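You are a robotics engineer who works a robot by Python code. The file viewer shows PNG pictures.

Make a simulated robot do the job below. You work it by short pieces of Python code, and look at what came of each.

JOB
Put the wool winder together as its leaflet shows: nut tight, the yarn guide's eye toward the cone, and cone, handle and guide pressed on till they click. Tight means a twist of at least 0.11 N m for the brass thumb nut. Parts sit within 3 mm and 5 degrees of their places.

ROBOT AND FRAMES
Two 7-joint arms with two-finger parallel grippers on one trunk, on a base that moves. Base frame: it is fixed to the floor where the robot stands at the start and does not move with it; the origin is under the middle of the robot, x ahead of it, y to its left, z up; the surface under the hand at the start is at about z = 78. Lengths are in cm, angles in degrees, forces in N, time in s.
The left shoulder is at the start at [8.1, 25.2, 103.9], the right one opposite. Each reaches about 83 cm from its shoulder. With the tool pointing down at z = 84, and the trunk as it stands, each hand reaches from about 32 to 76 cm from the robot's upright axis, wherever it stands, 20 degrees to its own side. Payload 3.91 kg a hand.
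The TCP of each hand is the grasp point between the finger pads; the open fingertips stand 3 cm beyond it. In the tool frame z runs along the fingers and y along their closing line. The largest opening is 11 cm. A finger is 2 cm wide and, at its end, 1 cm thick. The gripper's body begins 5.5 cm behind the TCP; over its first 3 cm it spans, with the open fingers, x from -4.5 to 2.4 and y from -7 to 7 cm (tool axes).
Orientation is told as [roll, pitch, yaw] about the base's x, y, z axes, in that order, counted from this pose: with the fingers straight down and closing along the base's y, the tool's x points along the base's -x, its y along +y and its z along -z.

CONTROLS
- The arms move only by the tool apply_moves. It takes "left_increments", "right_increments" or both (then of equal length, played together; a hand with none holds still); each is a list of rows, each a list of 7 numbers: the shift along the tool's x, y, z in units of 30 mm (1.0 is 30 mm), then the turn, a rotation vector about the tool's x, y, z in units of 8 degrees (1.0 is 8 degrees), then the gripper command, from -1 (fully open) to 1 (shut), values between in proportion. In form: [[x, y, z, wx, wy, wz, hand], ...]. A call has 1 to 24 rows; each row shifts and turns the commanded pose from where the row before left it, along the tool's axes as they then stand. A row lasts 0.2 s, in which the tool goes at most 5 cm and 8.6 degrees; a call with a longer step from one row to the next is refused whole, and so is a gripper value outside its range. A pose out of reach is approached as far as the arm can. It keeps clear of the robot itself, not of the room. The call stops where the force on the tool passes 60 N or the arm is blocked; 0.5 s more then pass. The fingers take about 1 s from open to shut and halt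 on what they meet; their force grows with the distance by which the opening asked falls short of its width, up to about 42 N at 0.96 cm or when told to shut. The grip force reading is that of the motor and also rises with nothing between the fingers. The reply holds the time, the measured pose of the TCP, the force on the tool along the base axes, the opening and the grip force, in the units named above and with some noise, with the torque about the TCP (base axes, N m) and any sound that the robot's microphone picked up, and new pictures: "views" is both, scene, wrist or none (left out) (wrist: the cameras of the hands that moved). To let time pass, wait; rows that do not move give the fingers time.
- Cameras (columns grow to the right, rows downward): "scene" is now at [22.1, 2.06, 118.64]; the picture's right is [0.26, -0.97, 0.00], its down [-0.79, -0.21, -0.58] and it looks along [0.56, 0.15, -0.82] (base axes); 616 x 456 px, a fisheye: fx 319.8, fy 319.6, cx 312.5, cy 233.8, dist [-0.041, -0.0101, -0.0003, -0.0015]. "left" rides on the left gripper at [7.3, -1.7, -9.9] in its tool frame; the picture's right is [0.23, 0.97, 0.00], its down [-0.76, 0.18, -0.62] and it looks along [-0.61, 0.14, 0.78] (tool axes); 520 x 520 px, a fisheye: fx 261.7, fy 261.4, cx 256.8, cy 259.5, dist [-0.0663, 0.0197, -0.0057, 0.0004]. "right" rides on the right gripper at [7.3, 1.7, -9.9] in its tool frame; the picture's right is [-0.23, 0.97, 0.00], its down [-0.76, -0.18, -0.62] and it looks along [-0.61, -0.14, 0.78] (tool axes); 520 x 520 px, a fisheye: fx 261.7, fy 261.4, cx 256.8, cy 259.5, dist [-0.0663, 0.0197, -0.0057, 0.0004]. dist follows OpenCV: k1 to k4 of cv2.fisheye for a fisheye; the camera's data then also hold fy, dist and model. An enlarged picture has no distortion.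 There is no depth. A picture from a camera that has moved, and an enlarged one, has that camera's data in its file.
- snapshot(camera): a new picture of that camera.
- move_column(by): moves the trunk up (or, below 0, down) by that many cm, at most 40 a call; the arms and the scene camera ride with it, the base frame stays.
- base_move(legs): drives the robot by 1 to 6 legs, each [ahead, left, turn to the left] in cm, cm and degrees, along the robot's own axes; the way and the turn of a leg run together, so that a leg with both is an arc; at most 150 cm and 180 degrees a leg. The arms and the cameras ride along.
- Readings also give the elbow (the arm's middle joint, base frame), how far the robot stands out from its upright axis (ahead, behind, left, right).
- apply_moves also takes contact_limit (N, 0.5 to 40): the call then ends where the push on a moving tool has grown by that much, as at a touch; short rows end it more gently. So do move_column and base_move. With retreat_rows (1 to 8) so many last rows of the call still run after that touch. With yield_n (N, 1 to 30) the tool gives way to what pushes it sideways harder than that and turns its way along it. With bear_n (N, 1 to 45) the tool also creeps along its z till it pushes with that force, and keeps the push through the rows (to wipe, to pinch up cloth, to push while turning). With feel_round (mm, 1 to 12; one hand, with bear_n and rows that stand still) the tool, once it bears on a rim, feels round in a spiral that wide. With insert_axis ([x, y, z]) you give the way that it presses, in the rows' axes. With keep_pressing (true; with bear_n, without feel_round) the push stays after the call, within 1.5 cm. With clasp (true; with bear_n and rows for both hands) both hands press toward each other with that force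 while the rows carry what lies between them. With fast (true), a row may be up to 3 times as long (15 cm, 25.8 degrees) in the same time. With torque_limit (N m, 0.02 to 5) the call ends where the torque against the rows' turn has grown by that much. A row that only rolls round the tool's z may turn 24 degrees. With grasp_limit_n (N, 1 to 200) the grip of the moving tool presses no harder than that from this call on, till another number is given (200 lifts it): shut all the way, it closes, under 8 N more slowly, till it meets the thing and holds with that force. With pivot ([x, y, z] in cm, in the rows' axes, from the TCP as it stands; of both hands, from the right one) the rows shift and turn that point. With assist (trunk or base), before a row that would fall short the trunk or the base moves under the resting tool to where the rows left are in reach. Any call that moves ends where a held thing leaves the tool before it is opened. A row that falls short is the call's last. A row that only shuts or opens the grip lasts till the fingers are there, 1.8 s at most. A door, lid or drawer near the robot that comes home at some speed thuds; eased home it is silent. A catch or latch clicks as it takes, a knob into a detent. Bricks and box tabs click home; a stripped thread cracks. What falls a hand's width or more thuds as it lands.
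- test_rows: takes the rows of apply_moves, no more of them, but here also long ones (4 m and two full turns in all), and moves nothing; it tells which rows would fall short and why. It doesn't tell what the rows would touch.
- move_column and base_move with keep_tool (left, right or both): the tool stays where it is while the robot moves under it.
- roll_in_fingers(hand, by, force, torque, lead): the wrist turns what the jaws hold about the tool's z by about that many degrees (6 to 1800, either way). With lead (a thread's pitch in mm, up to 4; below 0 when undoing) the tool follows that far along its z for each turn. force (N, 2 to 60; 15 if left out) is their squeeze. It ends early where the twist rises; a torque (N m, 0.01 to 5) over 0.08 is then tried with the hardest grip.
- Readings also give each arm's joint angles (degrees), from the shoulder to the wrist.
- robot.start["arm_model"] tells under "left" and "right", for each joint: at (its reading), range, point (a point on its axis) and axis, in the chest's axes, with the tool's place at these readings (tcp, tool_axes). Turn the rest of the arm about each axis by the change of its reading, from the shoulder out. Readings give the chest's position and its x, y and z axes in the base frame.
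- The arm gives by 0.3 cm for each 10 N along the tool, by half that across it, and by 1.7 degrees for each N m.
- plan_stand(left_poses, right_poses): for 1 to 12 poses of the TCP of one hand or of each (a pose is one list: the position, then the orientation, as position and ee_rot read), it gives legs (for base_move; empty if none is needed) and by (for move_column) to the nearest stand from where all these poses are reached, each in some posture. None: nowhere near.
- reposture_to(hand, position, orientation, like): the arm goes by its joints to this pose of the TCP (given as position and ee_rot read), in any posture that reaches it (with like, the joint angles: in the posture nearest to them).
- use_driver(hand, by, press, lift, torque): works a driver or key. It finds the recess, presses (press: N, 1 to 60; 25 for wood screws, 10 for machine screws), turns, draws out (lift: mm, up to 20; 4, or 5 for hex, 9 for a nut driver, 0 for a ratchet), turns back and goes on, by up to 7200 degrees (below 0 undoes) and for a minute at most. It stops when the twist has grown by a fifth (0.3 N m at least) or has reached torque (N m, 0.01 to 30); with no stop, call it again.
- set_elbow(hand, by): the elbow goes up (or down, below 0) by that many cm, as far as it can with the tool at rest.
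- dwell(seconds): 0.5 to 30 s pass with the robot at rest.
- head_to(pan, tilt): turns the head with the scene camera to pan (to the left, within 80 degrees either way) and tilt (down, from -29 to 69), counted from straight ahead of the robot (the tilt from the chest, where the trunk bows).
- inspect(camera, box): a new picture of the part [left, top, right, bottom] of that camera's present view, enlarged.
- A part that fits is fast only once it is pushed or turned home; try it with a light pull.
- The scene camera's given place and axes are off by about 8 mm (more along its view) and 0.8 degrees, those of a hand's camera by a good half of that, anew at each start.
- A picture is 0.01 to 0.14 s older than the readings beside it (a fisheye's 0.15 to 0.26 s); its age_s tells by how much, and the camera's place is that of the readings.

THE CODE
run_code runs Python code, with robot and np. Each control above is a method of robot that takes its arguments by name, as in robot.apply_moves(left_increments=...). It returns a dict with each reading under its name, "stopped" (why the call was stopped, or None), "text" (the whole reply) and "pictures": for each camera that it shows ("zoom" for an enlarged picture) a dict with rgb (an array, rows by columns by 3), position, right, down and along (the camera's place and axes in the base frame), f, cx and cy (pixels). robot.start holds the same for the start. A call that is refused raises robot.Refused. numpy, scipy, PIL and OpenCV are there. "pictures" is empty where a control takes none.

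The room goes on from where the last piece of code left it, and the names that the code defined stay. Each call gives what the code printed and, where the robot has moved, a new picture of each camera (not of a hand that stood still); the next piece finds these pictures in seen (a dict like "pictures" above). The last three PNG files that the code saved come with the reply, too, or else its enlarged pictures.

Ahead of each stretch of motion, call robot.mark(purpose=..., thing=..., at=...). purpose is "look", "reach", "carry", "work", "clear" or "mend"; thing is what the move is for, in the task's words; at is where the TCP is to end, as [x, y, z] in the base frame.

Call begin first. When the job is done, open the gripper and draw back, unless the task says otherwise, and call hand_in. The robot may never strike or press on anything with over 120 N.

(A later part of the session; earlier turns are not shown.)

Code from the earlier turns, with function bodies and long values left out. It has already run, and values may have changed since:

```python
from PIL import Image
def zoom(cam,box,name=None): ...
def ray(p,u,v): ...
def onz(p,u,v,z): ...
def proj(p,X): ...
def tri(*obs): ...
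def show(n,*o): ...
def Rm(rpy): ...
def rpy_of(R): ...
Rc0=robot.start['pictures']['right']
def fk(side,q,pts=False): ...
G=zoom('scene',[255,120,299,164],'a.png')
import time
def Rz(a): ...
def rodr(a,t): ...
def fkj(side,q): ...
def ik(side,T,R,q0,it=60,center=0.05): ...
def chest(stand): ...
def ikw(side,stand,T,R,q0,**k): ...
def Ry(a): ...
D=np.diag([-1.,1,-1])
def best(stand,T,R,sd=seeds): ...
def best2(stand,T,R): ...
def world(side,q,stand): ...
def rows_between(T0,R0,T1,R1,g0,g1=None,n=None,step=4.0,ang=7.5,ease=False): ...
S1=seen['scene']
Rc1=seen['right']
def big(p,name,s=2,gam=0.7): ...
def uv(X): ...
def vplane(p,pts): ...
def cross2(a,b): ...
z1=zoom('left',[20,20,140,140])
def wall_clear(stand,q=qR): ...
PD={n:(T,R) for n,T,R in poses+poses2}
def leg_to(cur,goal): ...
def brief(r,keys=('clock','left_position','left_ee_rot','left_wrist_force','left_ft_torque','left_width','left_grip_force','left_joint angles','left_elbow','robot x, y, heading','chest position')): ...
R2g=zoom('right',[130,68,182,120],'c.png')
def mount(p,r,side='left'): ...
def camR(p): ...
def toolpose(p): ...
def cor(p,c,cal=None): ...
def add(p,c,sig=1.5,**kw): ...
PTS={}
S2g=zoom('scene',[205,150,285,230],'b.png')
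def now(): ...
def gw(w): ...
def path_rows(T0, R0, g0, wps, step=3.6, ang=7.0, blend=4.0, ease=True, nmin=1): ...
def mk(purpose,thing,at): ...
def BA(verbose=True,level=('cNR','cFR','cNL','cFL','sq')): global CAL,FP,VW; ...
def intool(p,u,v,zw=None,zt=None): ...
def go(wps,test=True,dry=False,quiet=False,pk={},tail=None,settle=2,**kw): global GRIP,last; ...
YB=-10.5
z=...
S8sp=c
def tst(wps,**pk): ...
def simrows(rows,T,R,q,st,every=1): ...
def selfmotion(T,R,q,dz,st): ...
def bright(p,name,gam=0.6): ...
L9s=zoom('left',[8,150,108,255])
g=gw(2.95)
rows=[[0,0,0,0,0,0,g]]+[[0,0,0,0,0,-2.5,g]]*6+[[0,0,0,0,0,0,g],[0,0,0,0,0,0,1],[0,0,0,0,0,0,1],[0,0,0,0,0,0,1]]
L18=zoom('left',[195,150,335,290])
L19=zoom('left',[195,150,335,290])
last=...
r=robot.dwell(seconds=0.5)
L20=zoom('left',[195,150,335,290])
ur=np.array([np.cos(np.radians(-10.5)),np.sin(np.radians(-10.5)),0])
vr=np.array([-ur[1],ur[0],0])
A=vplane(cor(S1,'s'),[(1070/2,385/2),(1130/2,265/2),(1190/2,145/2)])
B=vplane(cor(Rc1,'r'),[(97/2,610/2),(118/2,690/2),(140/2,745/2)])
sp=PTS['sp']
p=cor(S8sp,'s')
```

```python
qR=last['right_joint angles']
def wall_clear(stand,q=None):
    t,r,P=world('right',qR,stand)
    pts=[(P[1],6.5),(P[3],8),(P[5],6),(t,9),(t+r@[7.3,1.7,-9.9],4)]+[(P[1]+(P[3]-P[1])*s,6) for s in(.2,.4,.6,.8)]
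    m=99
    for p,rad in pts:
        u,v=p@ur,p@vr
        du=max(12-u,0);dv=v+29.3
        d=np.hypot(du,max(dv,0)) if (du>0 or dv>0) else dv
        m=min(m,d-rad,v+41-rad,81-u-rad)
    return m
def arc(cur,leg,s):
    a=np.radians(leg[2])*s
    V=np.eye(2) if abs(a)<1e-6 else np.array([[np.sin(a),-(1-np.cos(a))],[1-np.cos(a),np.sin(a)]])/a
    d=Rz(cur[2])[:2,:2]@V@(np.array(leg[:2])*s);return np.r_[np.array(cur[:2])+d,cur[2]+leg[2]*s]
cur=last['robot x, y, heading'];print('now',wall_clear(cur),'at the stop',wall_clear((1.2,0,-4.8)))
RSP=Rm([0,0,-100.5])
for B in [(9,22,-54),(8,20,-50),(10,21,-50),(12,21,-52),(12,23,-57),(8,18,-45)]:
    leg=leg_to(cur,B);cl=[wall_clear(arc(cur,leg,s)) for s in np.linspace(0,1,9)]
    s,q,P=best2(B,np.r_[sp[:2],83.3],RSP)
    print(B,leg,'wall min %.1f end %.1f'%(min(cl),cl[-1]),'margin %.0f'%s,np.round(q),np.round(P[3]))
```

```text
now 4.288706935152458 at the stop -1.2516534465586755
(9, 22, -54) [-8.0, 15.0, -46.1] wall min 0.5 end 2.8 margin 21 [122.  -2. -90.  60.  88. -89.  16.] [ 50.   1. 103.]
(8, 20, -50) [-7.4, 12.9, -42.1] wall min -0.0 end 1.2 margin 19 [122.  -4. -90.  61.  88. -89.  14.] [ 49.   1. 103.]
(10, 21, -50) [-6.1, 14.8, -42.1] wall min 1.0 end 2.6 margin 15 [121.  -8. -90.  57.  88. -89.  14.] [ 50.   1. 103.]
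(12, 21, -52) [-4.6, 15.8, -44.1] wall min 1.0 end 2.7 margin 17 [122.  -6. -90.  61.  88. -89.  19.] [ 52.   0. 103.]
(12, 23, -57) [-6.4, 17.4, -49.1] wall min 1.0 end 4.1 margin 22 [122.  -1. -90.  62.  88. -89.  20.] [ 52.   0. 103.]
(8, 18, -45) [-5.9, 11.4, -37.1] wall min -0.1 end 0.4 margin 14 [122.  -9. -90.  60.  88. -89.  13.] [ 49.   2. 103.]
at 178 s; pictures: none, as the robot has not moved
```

```python
T,R=now()
mk('clear','brass thumb nut',T+[0,0,4.3])
rows=[[0,0,0,0,0,0,gw(3.0)]]+path_rows(T,R,gw(3.0),[(T+[0,0,4.3],R,gw(3.1))],step=2.4)
r=robot.apply_moves(left_increments=rows);GRIP=gw(3.1);brief(r)
mk('reach','blue spindle',np.r_[sp[:2],83.3])
r=robot.set_elbow(hand='left',by=round(106.0-r['left_elbow'][2],1));brief(r);last=r
L21=zoom('left',[195,130,335,270],'a.png')
if r['left_joint angles'][0]>80:
    r=go([(np.array([51.5,25,90]),Rm([0,0,-64]),gw(3.8)),(np.array([52,2,90.5]),Rm([0,0,-52.5]),gw(4.4))],pk=dict(step=4.3,blend=8),settle=0)
B=(12,24,-56);M=(10,15.5,-22);cur=last['robot x, y, heading']
legs=[leg_to(cur,M),leg_to(M,B)];print(legs,[round(wall_clear(arc(c,l,s)),1) for c,l in((cur,legs[0]),(M,legs[1])) for s in np.linspace(0,1,5)])
leg=leg_to(cur,B);print(leg,[round(wall_clear(arc(cur,leg,s)),1) for s in np.linspace(0,1,9)])
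```

```text
clock: 179.2
left_position: [49.09, 47.13, 88.99]
left_ee_rot: [0.1, -0.6, -77.4]
left_wrist_force: [0.5, -0.2, 0.2]
left_ft_torque: [0.02, 0.0, -0.01]
left_width: 3.01
left_grip_force: 0.0
left_joint angles: [51.2, 115.1, -25.2, 125.9, 106.9, -71.1, -45.6]
left_elbow: [22.23, 60.22, 116.85]
left joints allow a turn about the tool's z of: [130.0, -240.0]
robot x, y, heading: [8.19, 5.44, -7.9]
chest position: [14.62, 5.0, 104.85]
stops so far: 1
clock: 181.3
left_position: [49.04, 47.13, 89.11]
left_ee_rot: [0.1, -0.6, -77.4]
left_wrist_force: [0.5, -0.2, 0.0]
left_ft_torque: [-0.03, -0.01, 0.0]
left_width: 3.01
left_grip_force: 0.1
left_joint angles: [95.5, 99.1, -55.5, 125.8, 97.5, -92.2, -41.3]
left_elbow: [22.4, 63.0, 106.39]
robot x, y, heading: [8.2, 5.44, -7.9]
chest position: [14.5, 4.96, 104.51]
stops so far: 1
clock: 184.2
left_position: [52.03, 1.98, 90.6]
left_ee_rot: [0.0, 0.2, -52.6]
left_wrist_force: [0.8, -0.8, -0.2]
left_ft_torque: [0.0, 0.0, 0.0]
left_width: 4.31
left_grip_force: 0.0
left_joint angles: [123.8, 17.4, -80.1, 106.4, 93.1, -99.6, 44.5]
left_elbow: [52.68, 32.46, 104.42]
left joints allow a turn about the tool's z of: [210.0, -130.0]
robot x, y, heading: [8.19, 5.44, -7.9]
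chest position: [14.46, 5.04, 104.85]
stops so far: 1
tool [51.91   2.019 90.662] [ -0.108   0.198 -52.704] miss [-0.09   0.019  0.162]
[[-0.8, 10.2, -14.1], [-3.9, 8.0, -34.0]] [np.float64(4.3), np.float64(4.7), np.float64(5.3), np.float64(5.9), np.float64(6.7), np.float64(6.7), np.float64(5.1), np.float64(4.3), np.float64(4.3), np.float64(5.2)]
[-6.8, 18.3, -48.1] [np.float64(4.3), np.float64(3.0), np.float64(2.2), np.float64(1.7), np.float64(1.6), np.float64(1.9), np.float64(2.6), np.float64(3.7), np.float64(5.1)]
at 184 s; pictures: scene, left, a.png
```

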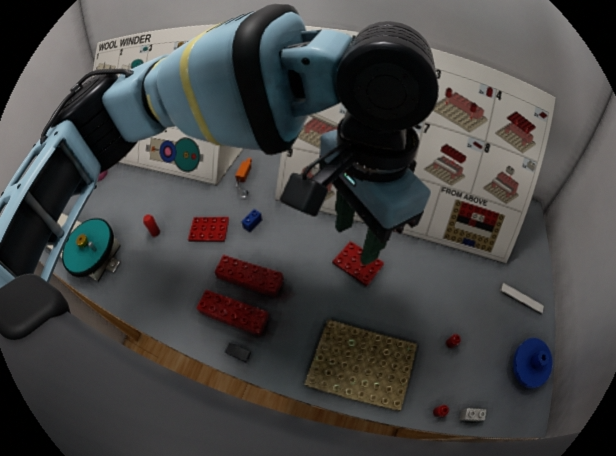

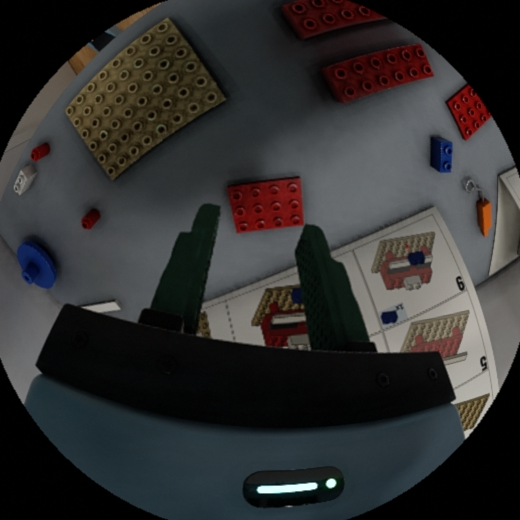

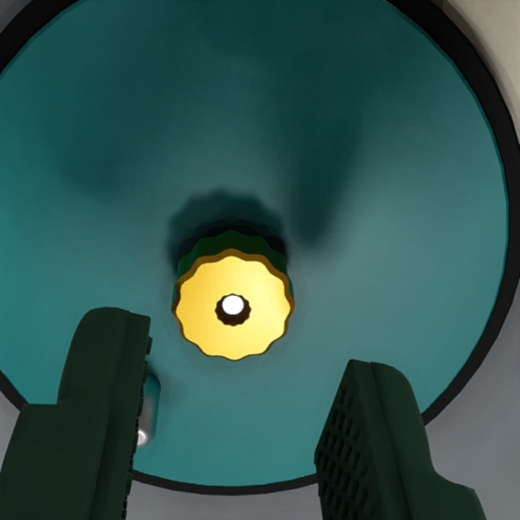

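```python
r=robot.base_move(legs=legs);last=r;print(r['text'])
T,R=now();print(T,rpy_of(R))
```

```text
clock: 187.7
left_position: [38.25, -10.86, 90.68]
left_ee_rot: [-0.1, 0.1, -100.7]
left_wrist_force: [0.1, 0.3, -0.7]
left_ft_torque: [0.0, 0.05, -0.03]
left_width: 4.31
left_grip_force: 0.1
left_joint angles: [123.8, 17.5, -80.0, 106.5, 93.1, -99.5, 44.4]
left_elbow: [61.58, 8.73, 104.27]
right_position: [44.48, -16.4, 133.98]
right_ee_rot: [43.5, -15.2, -74.7]
right_wrist_force: [-1.1, -0.3, 0.1]
right_ft_torque: [0.0, 0.02, 0.02]
right_width: 10.99
right_grip_force: 0.1
right_joint angles: [160.0, 4.9, -59.3, 54.9, -80.4, 90.4, -102.8]
right_elbow: [9.88, -17.87, 125.0]
trunk travel left (down, up): [-29.9, 21.5]
robot x, y, heading: [11.61, 24.13, -56.1]
stands out: [54.7, 31.6, 38.3, 33.6]
chest position: [15.4, 19.16, 104.95]
chest axes: [[0.467, -0.6891, -0.5542], [0.8278, 0.5611, -0.0001], [0.311, -0.4587, 0.8324]]
head pan, tilt: [15.2, 54.6]
stops so far: 1
[ 38.204 -10.901  90.717] [  -0.273    0.115 -100.764]
at 188 s; pictures: scene, right, left
```

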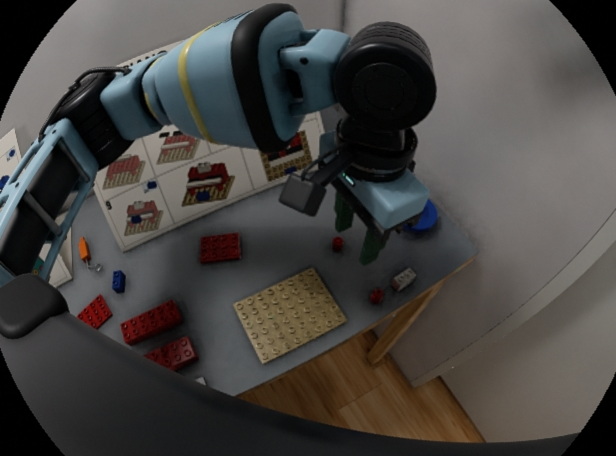

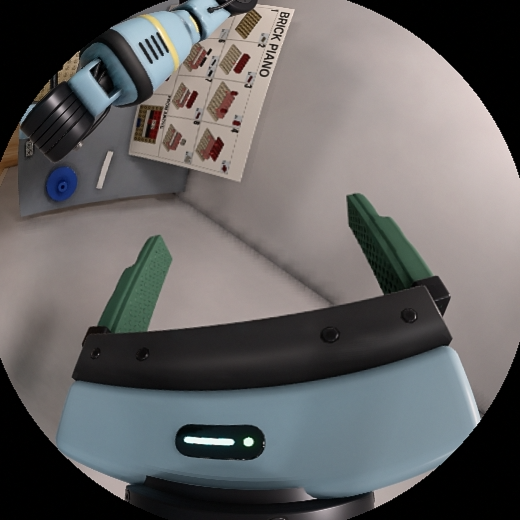

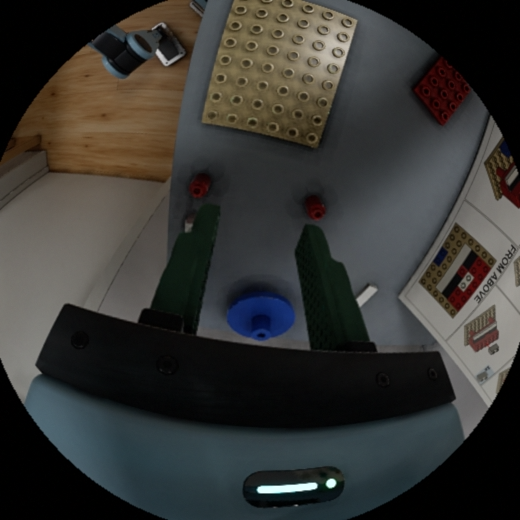

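```python
L22=zoom('left',[220,275,300,355]);bright(L22,'a.png',0.7)
print(proj(cor(L22,'l'),PTS['sp']))
tg=np.r_[sp[:2],87.2]
r=go([(np.r_[sp[:2]+[0,3],89.2],RSP,gw(4.2)),(tg,RSP,gw(4.0))],pk=dict(step=3.0,blend=3))
L23=zoom('left',[175,130,355,310]);bright(L23,'b.png',0.7)
print(proj(cor(L23,'l'),PTS['sp']))
```

```text
[272.605 370.424]
clock: 189.6
left_position: [39.57, -27.84, 87.25]
left_ee_rot: [0.0, -0.1, -100.8]
left_wrist_force: [-0.7, -0.6, -0.1]
left_mean force: [0.15, -0.32, -0.17]
left_ft_torque: [0.01, 0.0, 0.0]
left_width: 4.04
left_grip_force: 0.0
left_joint angles: [122.6, -5.9, -82.7, 54.7, 84.8, -95.3, 15.4]
left_elbow: [50.27, 1.12, 103.77]
left joints allow a turn about the tool's z of: [180.0, -160.0]
robot x, y, heading: [11.61, 24.14, -56.1]
chest position: [15.39, 19.16, 104.95]
stops so far: 1
tool [ 39.523 -27.641  87.192] [   0.043   -0.003 -100.694] miss [ 0.131  0.106 -0.008]
[234.015 272.131]
at 190 s; pictures: scene, left, a.png, b.png
```

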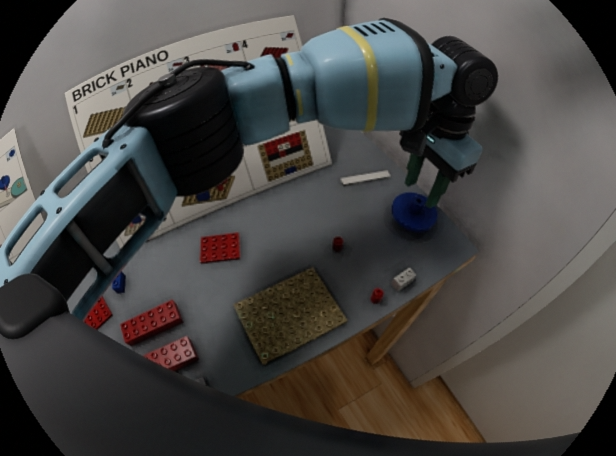

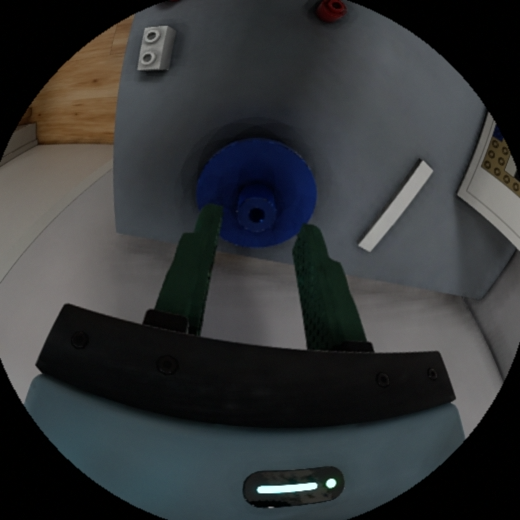

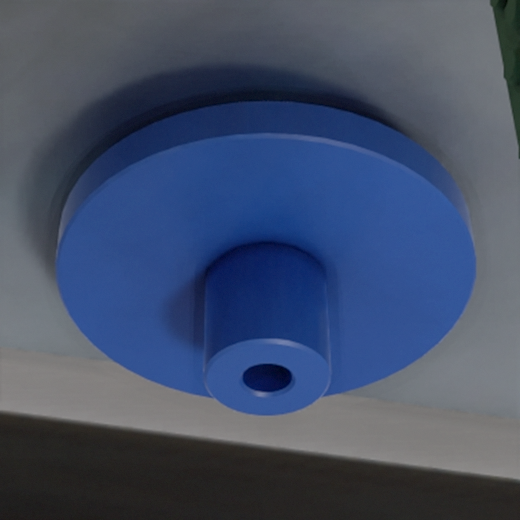

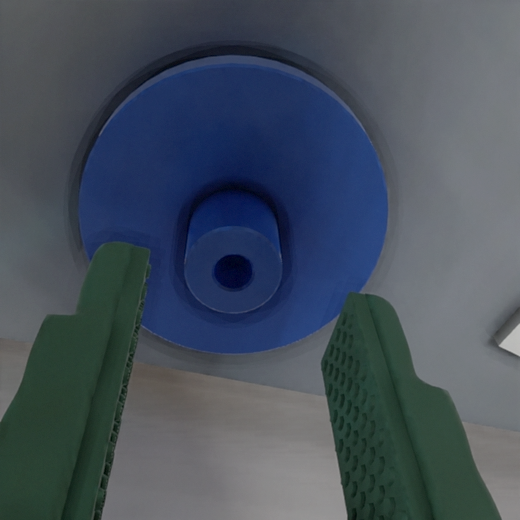

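```python
add(L23,'l',sp=(233,272));add(L22,'l',3,sp=(267,379));BA(verbose=['sp','post'])
hs,Xs=intool(L23,233,272,zw=PTS['sp'][2]);print(hs,Xs)
tg=np.r_[Xs[:2],PTS['sp'][2]+1.05]
r=go([(tg+[0,0,2],RSP,gw(3.6)),(tg,RSP,gw(3.3))],pk=dict(step=1.5,blend=1),tail=[gw(3.3),1.0],settle=2)
L24=zoom('left',[165,140,365,340]);bright(L24,'a.png',0.7)
S24=zoom('scene',[380,165,460,245]);bright(S24,'b.png',0.7)
```

```text
cost 59.1 464
{'s': array([ 0.154, -0.05 , -0.536,  0.4  ,  0.415, -0.758]), 'l': array([-0.209, -0.708,  1.199, -0.12 ,  0.209, -0.128]), 'r': array([-0.098, -0.29 ,  0.151,  0.703, -0.058,  0.253])} [0.943 0.062 3.055] l in tool [-0.237 -0.159  1.379]
sd l [0.024 0.075 0.106 0.082 0.065 0.067] fp [0.017 0.021 0.118]
sp [ 39.37 -27.71  82.42]; post [50.48 55.29 84.35]
big [('wpin', 'r', 2.5), ('stud', 'l', -3.2)]
fing [-0.991 -0.353 -1.237 -0.732  0.453 -0.043 -0.385 -0.299  0.23   0.351
 -0.248 -0.312  0.303  0.242 -0.601 -0.044  0.428  0.332 -0.317 -0.282
 -0.648  0.622]
views [0.04  0.03  0.024 0.022 0.031 0.018]
[-0.087 -0.148  4.771] [ 39.365 -27.699  82.421]
clock: 191.6
left_position: [39.35, -27.82, 83.43]
left_ee_rot: [0.0, -0.2, -100.2]
left_wrist_force: [0.6, 0.4, 3.8]
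left_mean force: [0.06, -0.34, 2.66]
left_ft_torque: [0.01, 0.02, 0.0]
left_width: 2.2
left_grip_force: 42.2
left_joint angles: [119.4, -6.0, -85.3, 54.5, 83.6, -91.6, 15.9]
left_elbow: [50.6, 1.14, 101.89]
left joints allow a turn about the tool's z of: [180.0, -160.0]
robot x, y, heading: [11.61, 24.14, -56.1]
chest position: [15.43, 19.04, 105.01]
stops so far: 1
tool [ 39.381 -27.818  83.473] [   0.092   -0.234 -100.183] miss [ 0.017 -0.119  0.002]
at 192 s; pictures: scene, left, a.png, b.png
```

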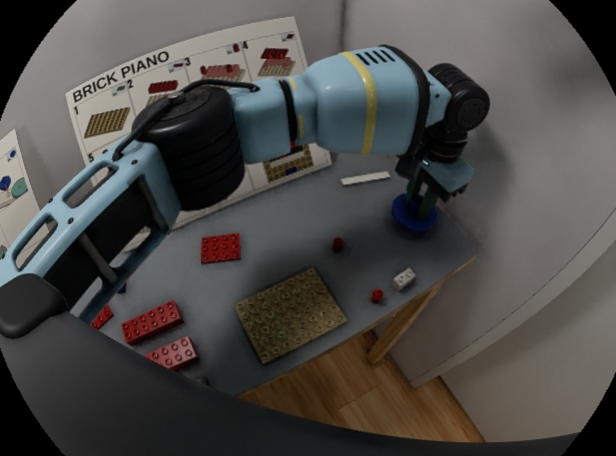

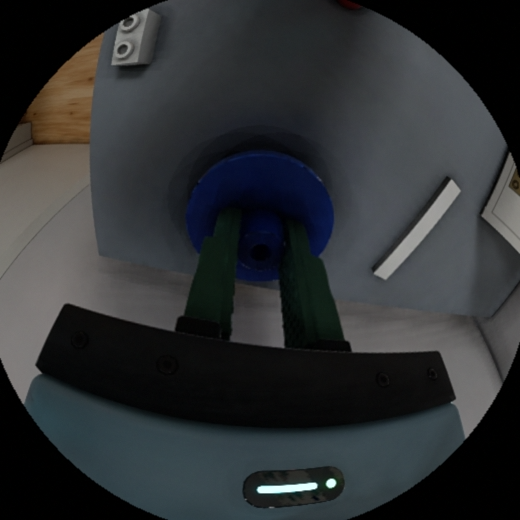

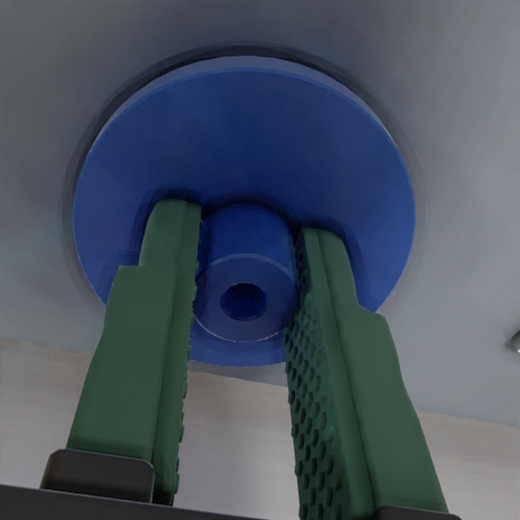

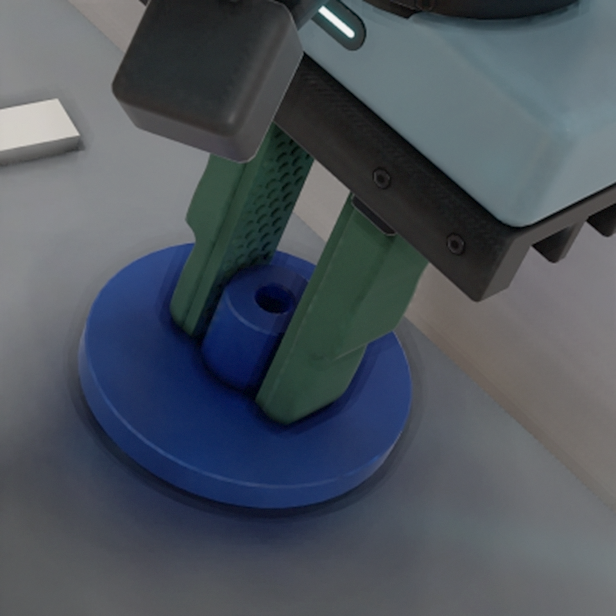

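```python
T,R=now();hsp,_=intool(L24,243,301.5,zw=PTS['sp'][2]);print(hsp)
mk('carry','blue spindle',np.r_[PTS['post'][:2],85.6])
r=go([(T+[0,0.5,7],R),(np.array([38.5,-10,93]),R)],pk=dict(step=3.5,blend=4),settle=0)
# guide geometry
def T2(n,*o):
    X,e=tri(*[(cor(p,c),u,v) for p,c,u,v in o]);print(n,X,uv(X),e);return X
gNL=T2('top near-left',(S2g,'s',254,222),(G,'s',250,315),(R2g,'r',322,266))
gNR=T2('top near-right',(S2g,'s',316,231),(G,'s',303,326),(R2g,'r',293,285))
gFL=T2('top far-left',(S2g,'s',307,113),(G,'s',308,226),(R2g,'r',384,366))
gFR=T2('top far-right',(S2g,'s',366,121),(G,'s',362,238),(R2g,'r',360,387))
T2('peg far-left',(S2g,'s',343,90),(G,'s',343,212),(R2g,'r',396,406));T2('peg far-right',(S2g,'s',371,94),(G,'s',368,216),(R2g,'r',385,415))
T2('eye tip',(S2g,'s',322,377),(G,'s',299,457),(R2g,'r',189,198))
print(PTS['gb1'],PTS['gb2'],uv(PTS['leaf1']),uv(PTS['leaf2']))
```

```text
[ 0.041 -0.014  1.052]
clock: 193.9
left_position: [38.65, -9.96, 92.9]
left_ee_rot: [0.1, 0.0, -100.3]
left_wrist_force: [0.0, 0.0, -0.2]
left_ft_torque: [0.01, 0.0, 0.01]
left_width: 2.2
left_grip_force: 42.1
left_joint angles: [128.8, 18.9, -81.3, 107.8, 97.8, -98.5, 45.5]
left_elbow: [61.9, 9.35, 107.0]
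left joints allow a turn about the tool's z of: [210.0, -130.0]
robot x, y, heading: [11.61, 24.14, -56.1]
chest position: [15.43, 18.99, 104.87]
stops so far: 1
tool [38.508 -9.944 92.891] [   0.084    0.089 -100.273] miss [ 0.008  0.056 -0.109]
top near-left [69.314 23.731 79.238] [63.829 35.965 79.238] [0.05, 0.03, 0.09]
top near-right [68.885 22.01  79.583] [63.721 34.194 79.583] [0.11, 0.02, 0.12]
top far-left [73.265 23.383 79.413] [67.777 36.343 79.413] [0.04, 0.03, 0.01]
top far-right [73.04  21.743 79.54 ] [67.855 34.69  79.54 ] [0.06, 0.03, 0.06]
peg far-left [74.857 22.91  78.887] [69.428 36.168 78.887] [0.04, 0.06, 0.02]
peg far-right [74.699 22.114 79.013] [69.418 35.356 79.013] [0.06, 0.04, 0.02]
eye tip [65.046 20.962 78.535] [60.137 32.465 78.535] [0.07, 0.12, 0.19]
[67.451 23.048 78.554] [66.718 21.977 78.611] [61.62  39.075 78.038] [61.677 27.146 77.858]
at 194 s; pictures: scene, left
```

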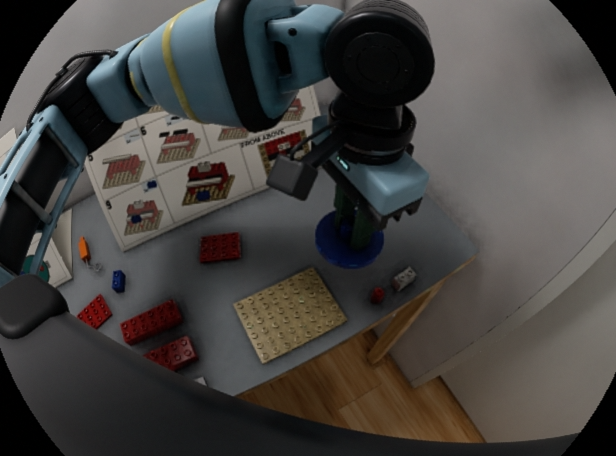

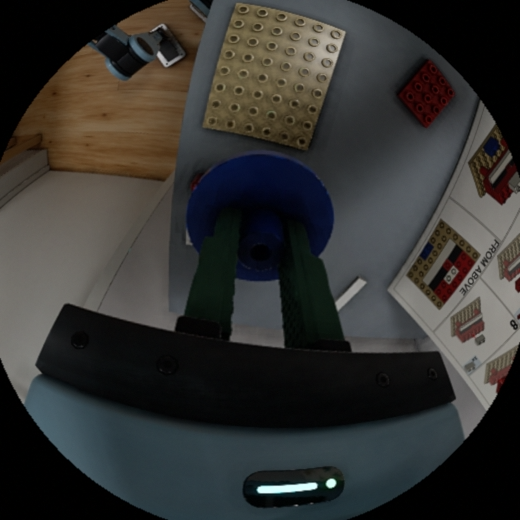

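```python
GC=np.array([71.1,22.7,78.72]);GAZ=-4.5;SQ=PTS['sq']
def gposes(th,roll):
    Rp=Rz(GAZ)@Ry(-th)@D@Rz(roll);Tp=GC+Rz(GAZ)@[0.6,0,0.1]-Rp[:,2]*3.05
    Q=Rz(YB)@Ry(90)@Rz(-GAZ)
    Rq=Q@Rp;Tq=SQ+[0,0,2.05]+Q@(Tp-GC)
    return Tp,Rp,Tq,Rq
sd2=[np.array([100,100,-70,100,100,-90,0.]),np.array([110,45,-90,130,30,-90,90.]),np.array([50,110,-40,100,110,-90,0.])]
def best3(stand,T,R,roll=0):
    b=(-99,None,None)
    for s in sd2:
        for q7 in ([s[6]] if roll==0 else [s[6]-170,min(s[6]+170,170)]):
            s2=s.copy();s2[6]=q7
            q,e,mg,P=ikw('left',np.array(stand,float),T,R,s2,it=50,center=0.08)
            sc=mg if e<0.1 else -e
            if sc>b[0]: b=(sc,q,P)
    return b
t0=time.time()
for stand in [(10,8,-8),(12,12,-12),(14,12,-20),(16,12,-5)]:
    print(stand,'wall %.1f'%wall_clear(stand),' '.join('%s %.0f'%(n,best2(stand,*PD[n])[0]) for n in('spl','cone','coneup','conep','handle','wplace')))
    for th,roll in((35,0),(45,180)):
        Tp,Rp,Tq,Rq=gposes(th,roll)
        a=best3(stand,Tp,Rp,roll);b=best3(stand,Tq,Rq,roll);c=best3(stand,Tq+[0,0,5],Rq,roll)
        print('   ',th,roll,'pick %.0f'%a[0],np.round(a[1]),'place %.0f up %.0f'%(b[0],c[0]),np.round(b[1]),np.round(b[2][3]))
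print(time.time()-t0)
```

```text
(10, 8, -8) wall 7.1 spl 27 cone 33 coneup 25 conep 29 handle 20 wplace 8
    35 0 pick 28 [ 97.  49. -70. 116.  42. -82.  67.] place -4 up -6 [ 136.   66. -130.   68.  101. -115.   -6.] [ 41.  59. 106.]
    45 180 pick 23 [  97.   51.  -76.  121.   29.  -78. -105.] place -4 up 9 [ 133.   74. -116.   76.   95. -115.  172.] [ 37.  61. 105.]
(12, 12, -12) wall 9.0 spl 16 cone 37 coneup 27 conep 20 handle 12 wplace -1
    35 0 pick 23 [100.  50. -75. 121.  41. -86.  76.] place -7 up 11 [ 133.   78. -119.   83.  100. -115.    6.] [ 41.  64. 104.]
    45 180 pick 18 [ 97.  51. -78. 126.  27. -85. -99.] place -6 up 4 [ 116.   85.  -94.   90.   95. -115. -172.] [ 38.  66. 103.]
(14, 12, -20) wall 5.0 spl 12 cone 39 coneup 28 conep 12 handle 2 wplace -8
    35 0 pick 11 [ 92.  63. -69. 133.  40. -89.  81.] place 20 up 17 [  8. 119. -28.  92. 123. -95.  -5.] [ 48.  58. 116.]
    45 180 pick 7 [ 85.  63. -69. 137.  24. -89. -95.] place 7 up 8 [  6. 133. -39.  98. 137. -74. 165.] [ 50.  53. 122.]
(16, 12, -5) wall 7.1 spl 13 cone 35 coneup 27 conep 17 handle 9 wplace -3
    35 0 pick 21 [105.  42. -82. 123.  41. -87.  80.] place -5 up 11 [ 138.   71. -127.   88.  104. -115.    9.] [ 42.  66. 106.]
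    45 180 pick 17 [101.  43. -84. 127.  26. -87. -96.] place -4 up 0 [ 128.   79. -107.   94.   98. -115. -168.] [ 38.  68. 104.]
7.633649110794067
at 194 s; pictures: none, as the robot has not moved
```

```python
def solve(stand,T,R,seed,it=60):
    q,e,mg,P=ikw('left',np.array(stand,float),T,R,np.array(seed,float),it=it,center=0.08);return (mg if e<0.1 else -e),q,P
t0=time.time()
for stand in [(10,8,-8),(10,8,-14),(12,10,-14),(8,8,-14),(12,14,-14),(10,14,-20),(14,8,-8)]:
    print(stand,'wall %.1f'%wall_clear(stand),' '.join('%s %.0f'%(n,best2(stand,*PD[n])[0]) for n in('spl','coneup','conep','handle','wplace')))
    for th,roll in((35,0),(45,180)):
        Tp,Rp,Tq,Rq=gposes(th,roll)
        a=solve(stand,Tp,Rp,[20,105,-20,120,40,-50,70-roll]);b=solve(stand,Tq,Rq,[10,120,-30,90,125,-90,-10+roll*.95]);c=solve(stand,Tq+[0,0,5],Rq,b[1])
        print('   ',th,roll,'pick %.0f'%a[0],np.round(a[1]),np.round(a[2][3]),'place %.0f up %.0f'%(b[0],c[0]),np.round(b[1]),np.round(b[2][3]))
print(time.time()-t0)
```

```text
(10, 8, -8) wall 7.1 spl 27 coneup 25 conep 29 handle 20 wplace 8
    35 0 pick 11 [-38. 136.  54. 116.  53. -58.  91.] [ 49.  50. 110.] place 10 up 7 [ -28.  128.   11.   68.  123. -105.  -13.] [ 45.  55. 111.]
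    45 180 pick 11 [-39. 136.  50. 121.  35. -60. -76.] [ 49.  50. 110.] place 7 up 9 [-17. 132.  -4.  76. 132. -91. 165.] [ 44.  54. 116.]
(10, 8, -14) wall 3.6 spl 24 coneup 25 conep 23 handle 15 wplace 5
    35 0 pick 19 [-32. 128.  46. 121.  50. -58.  94.] [ 50.  49. 111.] place 13 up 11 [ -17.  122.   -2.   73.  123. -102.  -14.] [ 46.  54. 113.]
    45 180 pick 18 [-32. 129.  41. 126.  32. -61. -72.] [ 51.  49. 111.] place 9 up 11 [ -8. 129. -19.  80. 133. -86. 163.] [ 45.  52. 117.]
(12, 10, -14) wall 5.9 spl 18 coneup 27 conep 21 handle 11 wplace -0
    35 0 pick 17 [-34. 130.  48. 124.  49. -62.  99.] [ 53.  50. 111.] place 15 up 12 [ -11.  122.   -6.   82.  123. -100.   -8.] [ 47.  57. 114.]
    45 180 pick 15 [-34. 132.  44. 129.  32. -66. -69.] [ 54.  50. 111.] place 6 up 8 [ -4. 132. -23.  88. 135. -82. 166.] [ 47.  54. 119.]
(8, 8, -14) wall 3.2 spl 28 coneup 25 conep 25 handle 19 wplace 9
    35 0 pick 18 [-33. 129.  47. 117.  52. -56.  91.] [ 49.  49. 111.] place 11 up 8 [ -23.  123.    3.   67.  124. -104.  -16.] [ 45.  53. 112.]
    45 180 pick 17 [-33. 130.  42. 122.  34. -58. -74.] [ 49.  49. 111.] place 10 up 12 [-12. 128. -14.  75. 133. -89. 162.] [ 44.  52. 116.]
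(12, 14, -14) wall 9.8 spl 13 coneup 27 conep 17 handle 10 wplace -3
    35 0 pick 11 [-38. 136.  54. 122.  51. -65. 101.] [ 55.  51. 110.] place 15 up 12 [ -11.  123.   -3.   87.  125. -100.   -1.] [ 47.  60. 115.]
    45 180 pick 10 [-39. 137.  50. 126.  35. -70. -68.] [ 56.  51. 110.] place 2 up 3 [ -4. 135. -21.  94. 137. -80. 170.] [ 47.  56. 120.]
(10, 14, -20) wall 6.2 spl 15 coneup 27 conep 18 handle 10 wplace -3
    35 0 pick 18 [-32. 129.  47. 124.  50. -63. 101.] [ 55.  51. 111.] place 17 up 13 [ -3. 119. -15.  86. 125. -98.  -4.] [ 47.  59. 115.]
    45 180 pick 16 [-33. 131.  42. 128.  34. -68. -66.] [ 55.  50. 111.] place 5 up 6 [  0. 132. -30.  93. 138. -79. 167.] [ 48.  54. 120.]
(14, 8, -8) wall 7.8 spl 20 coneup 26 conep 24 handle 12 wplace 1
    35 0 pick 13 [-37. 134.  53. 124.  49. -61.  97.] [ 52.  50. 111.] place 14 up 11 [ -18.  125.    3.   79.  122. -101.   -9.] [ 46.  56. 114.]
    45 180 pick 12 [-38. 135.  48. 129.  32. -65. -71.] [ 53.  50. 110.] place 6 up 7 [ -9. 133. -14.  86. 132. -85. 166.] [ 46.  54. 118.]
11.214992046356201
at 194 s; pictures: none, as the robot has not moved
```

```python
A2=(8.5,8,-13);M=(10,16.5,-25);cur=last['robot x, y, heading']
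legs=[leg_to(cur,M),leg_to(M,A2)];print(legs,[round(float(wall_clear(arc(c,l,s))),1) for c,l in((cur,legs[0]),(M,legs[1])) for s in np.linspace(0,1,5)])
T,R=now();Tr=Rz(cur[2]).T@(T-np.r_[cur[:2],0])
print([np.round(uv(np.r_[a[:2],0]+Rz(a[2])@Tr)) for a in [arc(c,l,s) for c,l in((cur,legs[0]),(M,legs[1])) for s in (0.5,1)]])
r=robot.base_move(legs=legs);last=r;brief(r)
if not r['stopped']:
    T,R=now();post=PTS['post'];RQ=Rm([0,0,-12])
    tg=np.r_[post[:2],92.3]
    r=go([(np.array([53,30,93.5]),Rm([0,0,-32])),(tg+[0,-2,0.8],RQ),(tg,RQ)],pk=dict(step=4.2,blend=6))
```

```text
[[3.8, -6.9, 31.1], [1.4, -8.5, 12.0]] [5.2, 4.4, 4.3, 5.0, 6.3, 6.3, 5.5, 4.9, 4.3, 3.9]
[array([46.,  3., 93.]), array([50., 10., 93.]), array([50., 11., 93.]), array([50., 11., 93.])]
clock: 197.1
left_position: [51.65, 0.74, 92.88]
left_ee_rot: [0.1, 0.1, -58.0]
left_wrist_force: [-0.1, -0.4, -0.2]
left_ft_torque: [-0.02, 0.01, 0.04]
left_width: 2.2
left_grip_force: 41.5
left_joint angles: [128.8, 18.9, -81.3, 107.8, 97.8, -98.5, 45.4]
left_elbow: [55.59, 30.88, 107.1]
robot x, y, heading: [8.78, 8.51, -13.2]
chest position: [14.92, 6.57, 104.98]
stops so far: 1
clock: 200.6
left_position: [50.75, 55.29, 92.18]
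left_ee_rot: [0.0, 0.1, -12.1]
left_wrist_force: [-0.1, 0.2, 0.0]
left_mean force: [0.13, 0.18, -0.68]
left_ft_torque: [0.0, -0.01, -0.03]
left_width: 2.2
left_grip_force: 41.8
left_joint angles: [125.5, 109.4, -77.2, 117.9, 96.4, -103.0, 10.8]
left_elbow: [21.94, 64.12, 103.92]
left joints allow a turn about the tool's z of: [180.0, -160.0]
robot x, y, heading: [8.78, 8.48, -13.2]
chest position: [14.89, 6.7, 104.68]
stops so far: 1
tool [50.561 55.273 92.26 ] [ -0.049   0.067 -12.124] miss [ 0.076 -0.019 -0.04 ]
at 201 s; pictures: scene, right, left
```

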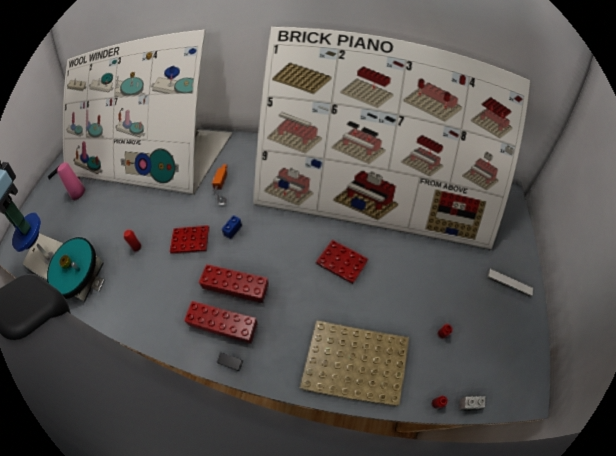

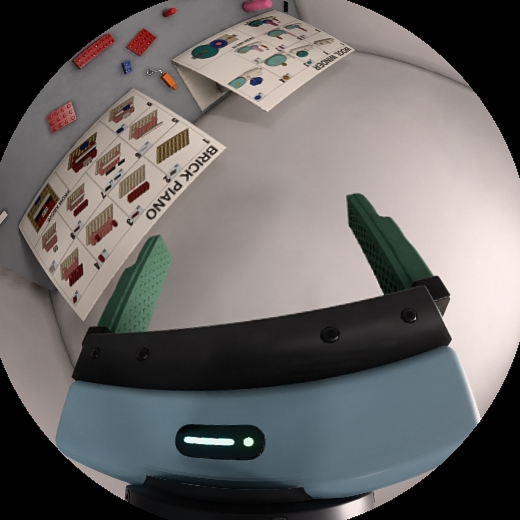

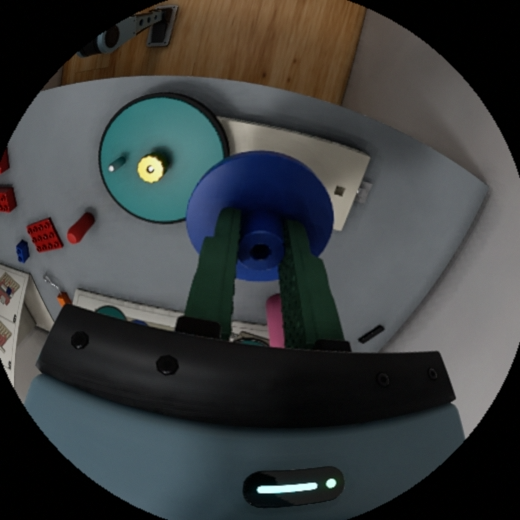

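```python
L25a=zoom('left',[100,125,190,215],'a.png')
L25b=zoom('left',[300,140,395,240],'b.png')
S25=zoom('scene',[2,200,82,290],'c.png')
L25=zoom('left',[165,140,365,340])
for n in ('stud','crank'): print(n,proj(cor(L25a,'l'),PTS[n]))
for n in ('sq','cNL','cFL'): print(n,proj(cor(L25b,'l'),PTS[n]))
for n in ('post','postw','sq','stud','cNL'): print(n,proj(cor(S25,'s'),PTS[n]))
bright(L25,'d.png',0.7)
Image.fromarray(np.hstack([L25a['rgb'],L25b['rgb']])).save('a.png');Image.fromarray(S25['rgb']).save('c.png')
```

```text
stud [336.172 298.12 ]
crank [135.578 255.744]
sq [182.006 300.957]
cNL [351.714 118.938]
cFL [179.471 474.254]
post [353.507 299.069]
postw [430.757 340.9  ]
sq [325.201 316.403]
stud [520.239 346.588]
cNL [231.676 370.738]
at 201 s; pictures: d.png, a.png, c.png
```

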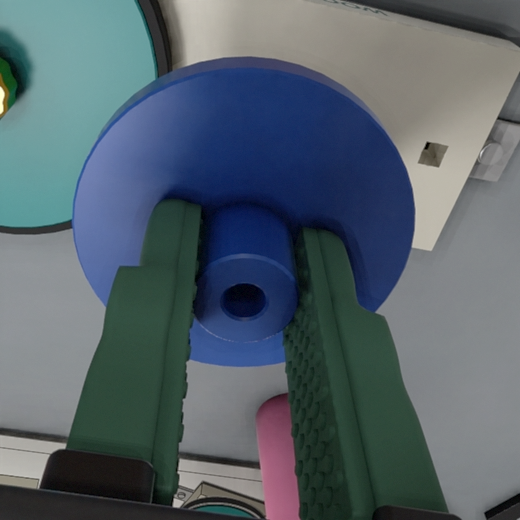

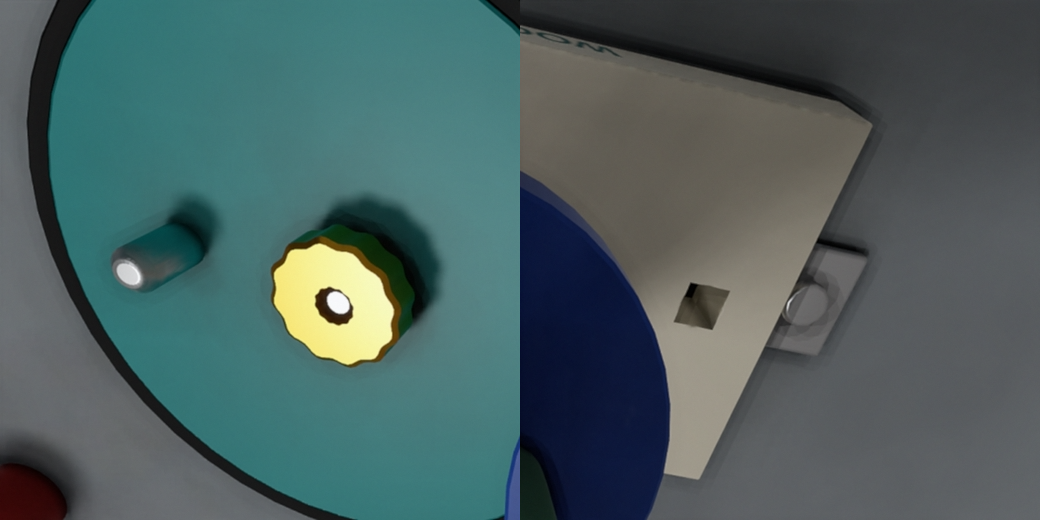

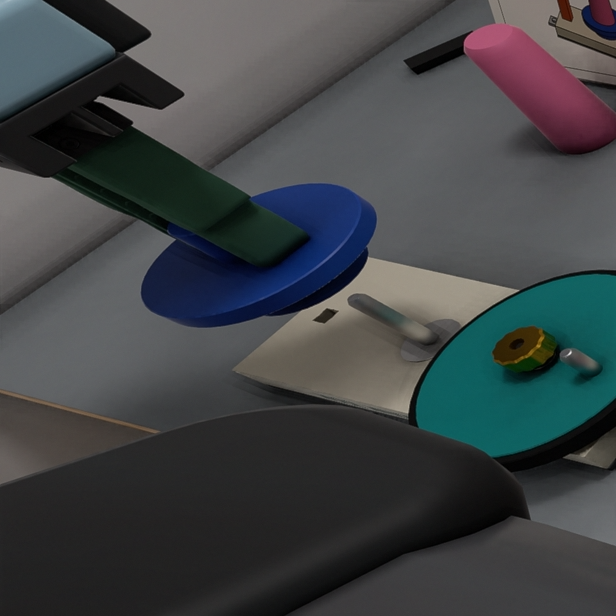

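```python
add(L25a,'l',stud=(338,302),crank2=(128,273));add(L25b,'l',sq=(181.5,306),cNL=(352,124),cFL=(179,479));add(S25,'s',post=(353,299),sq=(325,316),cNL=(232,371),crank2=(567,353),cone=(489,39))
BA(verbose=['post','sq','stud','crank2','cone','handle'])
def localoff(obs):
    d=np.array([intool(p,u,v,zw=PTS[n][2])[1]-PTS[n] for n,p,u,v in obs]);print('local offsets',d[:,:2].round(2).tolist());return d.mean(0)
off=localoff([('stud',L25a,338,302),('sq',L25b,181.5,306),('cNL',L25b,352,124),('cFL',L25b,179,479)])
T,R=now();hsp,_=intool(L25,243,301.5,zt=1.05)
RQ=Rm([0,0,rpy_of(R)[2]]);xy=(PTS['post']+off-RQ@np.r_[hsp[:2],0])[:2];print(hsp,xy-T[:2])
r=go([(np.r_[xy,91.2],RQ),(np.r_[xy,85.3],RQ)],pk=dict(step=0.45,blend=0.3),contact_limit=4)
S26=zoom('scene',[2,200,82,290],'c.png')
L26=zoom('left',[165,140,365,340]);bright(L26,'a.png',0.7)
```

```text
cost 63.5 496
{'s': array([ 0.147, -0.046, -0.544,  0.419,  0.43 , -0.736]), 'l': array([-0.207, -0.712,  1.191, -0.155,  0.191, -0.107]), 'r': array([-0.104, -0.293,  0.139,  0.676, -0.063,  0.276])} [0.943 0.062 3.05 ] l in tool [-0.228 -0.159  1.375]
sd l [0.023 0.075 0.105 0.084 0.064 0.065] fp [0.017 0.021 0.118]
post [50.51 55.29 84.37]; sq [51.91 62.59 79.88]; stud [49.   46.99 82.63]; crank2 [48.4  43.67 83.22]; cone [69.06 58.81 86.37]; handle [55.81 35.1  81.97]
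big [('wpin', 'r', 2.5), ('stud', 'l', -2.8), ('sp', 'l', -2.0)]
fing [-0.919 -0.255 -1.132 -0.639  0.524 -0.128 -0.316 -0.373  0.26   0.365
 -0.212 -0.324  0.332  0.246 -0.565 -0.046  0.464  0.353 -0.274 -0.3
 -0.597  0.609]
views [0.042 0.05  0.026 0.034 0.036 0.022]
local offsets [[0.05, 0.01], [0.07, 0.01], [0.06, 0.02], [0.09, 0.01]]
[ 0.039 -0.015  1.05 ] [0.055 0.036]
clock: 204.5
left_position: [50.7, 55.3, 85.68]
left_ee_rot: [0.0, 0.0, -12.1]
left_wrist_force: [1.1, 0.3, 0.9]
left_ft_torque: [0.01, -0.04, 0.01]
left_width: 2.2
left_grip_force: 42.2
left_joint angles: [121.7, 111.2, -85.9, 119.6, 91.7, -91.3, 10.0]
left_elbow: [21.28, 64.11, 103.99]
left joints allow a turn about the tool's z of: [180.0, -160.0]
robot x, y, heading: [8.78, 8.48, -13.2]
chest position: [14.95, 6.57, 104.43]
stops so far: 1
stopped in row 17 (left hand): the force on the tool changed by as much as was asked; the commanded pose now lies on the row's line, as far along as the tool got
tool [50.573 55.347 85.704] [ -0.012  -0.112 -12.091] miss [-0.044  0.038  0.404]
at 205 s; pictures: scene, left, c.png, a.png
```

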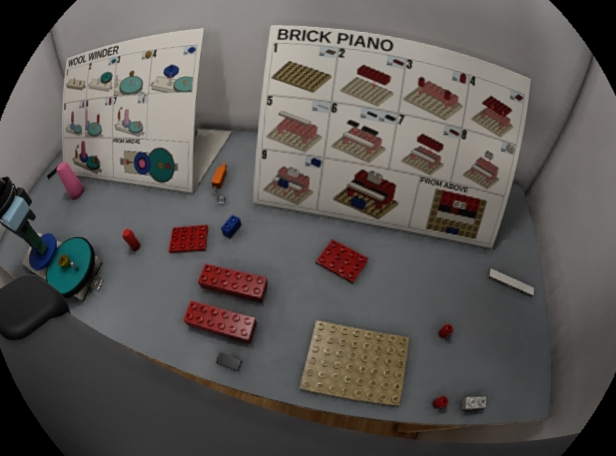

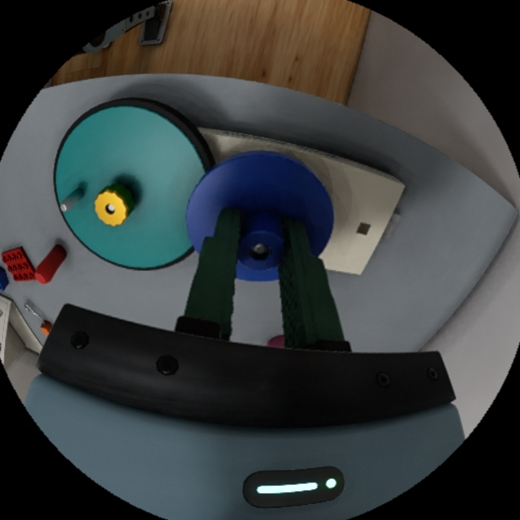

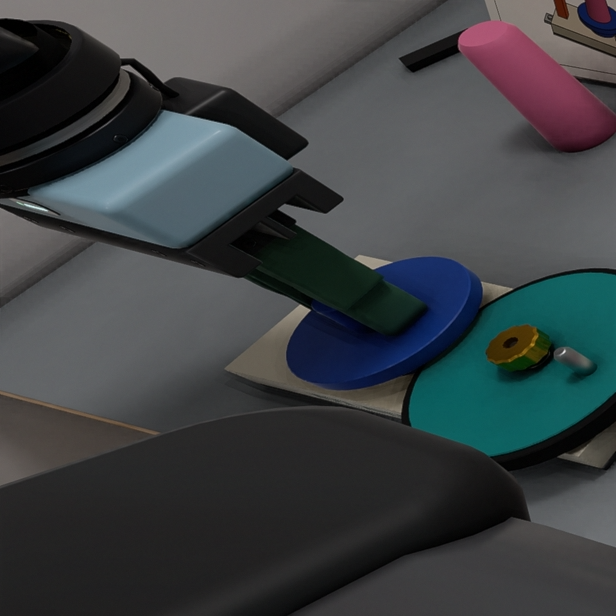

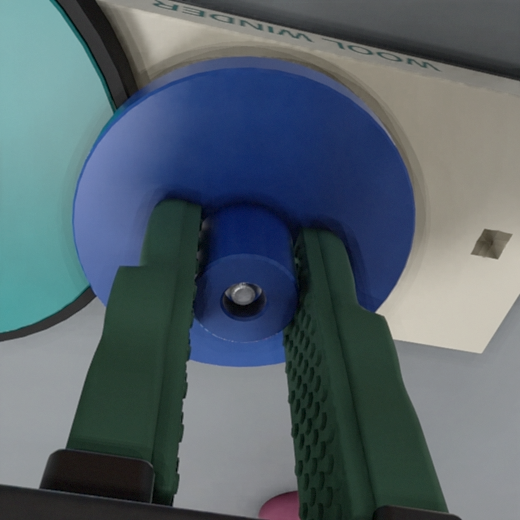

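```python
T,R=now();SPTOP=T+R@hsp;print('spindle top',SPTOP);cone=PTS['cone'];RC=Rm([0,0,-10.5])
mk('reach','cone',np.r_[cone[:2],85.7])
r=robot.apply_moves(left_increments=[[0,0,0,0,0,0,gw(3.4)]]);GRIP=gw(3.4)
r=go([(T+[0,0,6.5],R,gw(4.0)),(np.r_[cone[:2]-[2,0.3],92.8],RC,gw(5.2)),(np.r_[cone[:2],91.3],RC,gw(5.2))],pk=dict(step=3.6,blend=3))
L27=zoom('left',[165,110,365,310],'a.png')
S27=zoom('scene',[35,135,115,215],'b.png')
print(proj(cor(L27,'l'),cone),proj(cor(S27,'s'),cone))
```

```text
spindle top [50.533 55.34  84.654]
clock: 207.7
left_position: [69.13, 58.85, 90.99]
left_ee_rot: [-0.1, 0.1, -10.3]
left_wrist_force: [-0.1, 0.0, -0.7]
left_mean force: [-0.06, 0.29, -0.12]
left_ft_torque: [-0.01, 0.01, -0.01]
left_width: 5.17
left_grip_force: 0.0
left_joint angles: [118.3, 78.8, -70.6, 73.3, 84.9, -103.1, -2.8]
left_elbow: [38.75, 59.67, 103.6]
left joints allow a turn about the tool's z of: [170.0, -170.0]
robot x, y, heading: [8.78, 8.48, -13.2]
chest position: [14.96, 6.57, 104.43]
stops so far: 1
tool [69.089 58.837 90.997] [ -0.11    0.075 -10.173] miss [ 0.033  0.026 -0.303]
[240.357 305.24 ] [275.466 295.106]
at 208 s; pictures: scene, left, a.png, b.png
```

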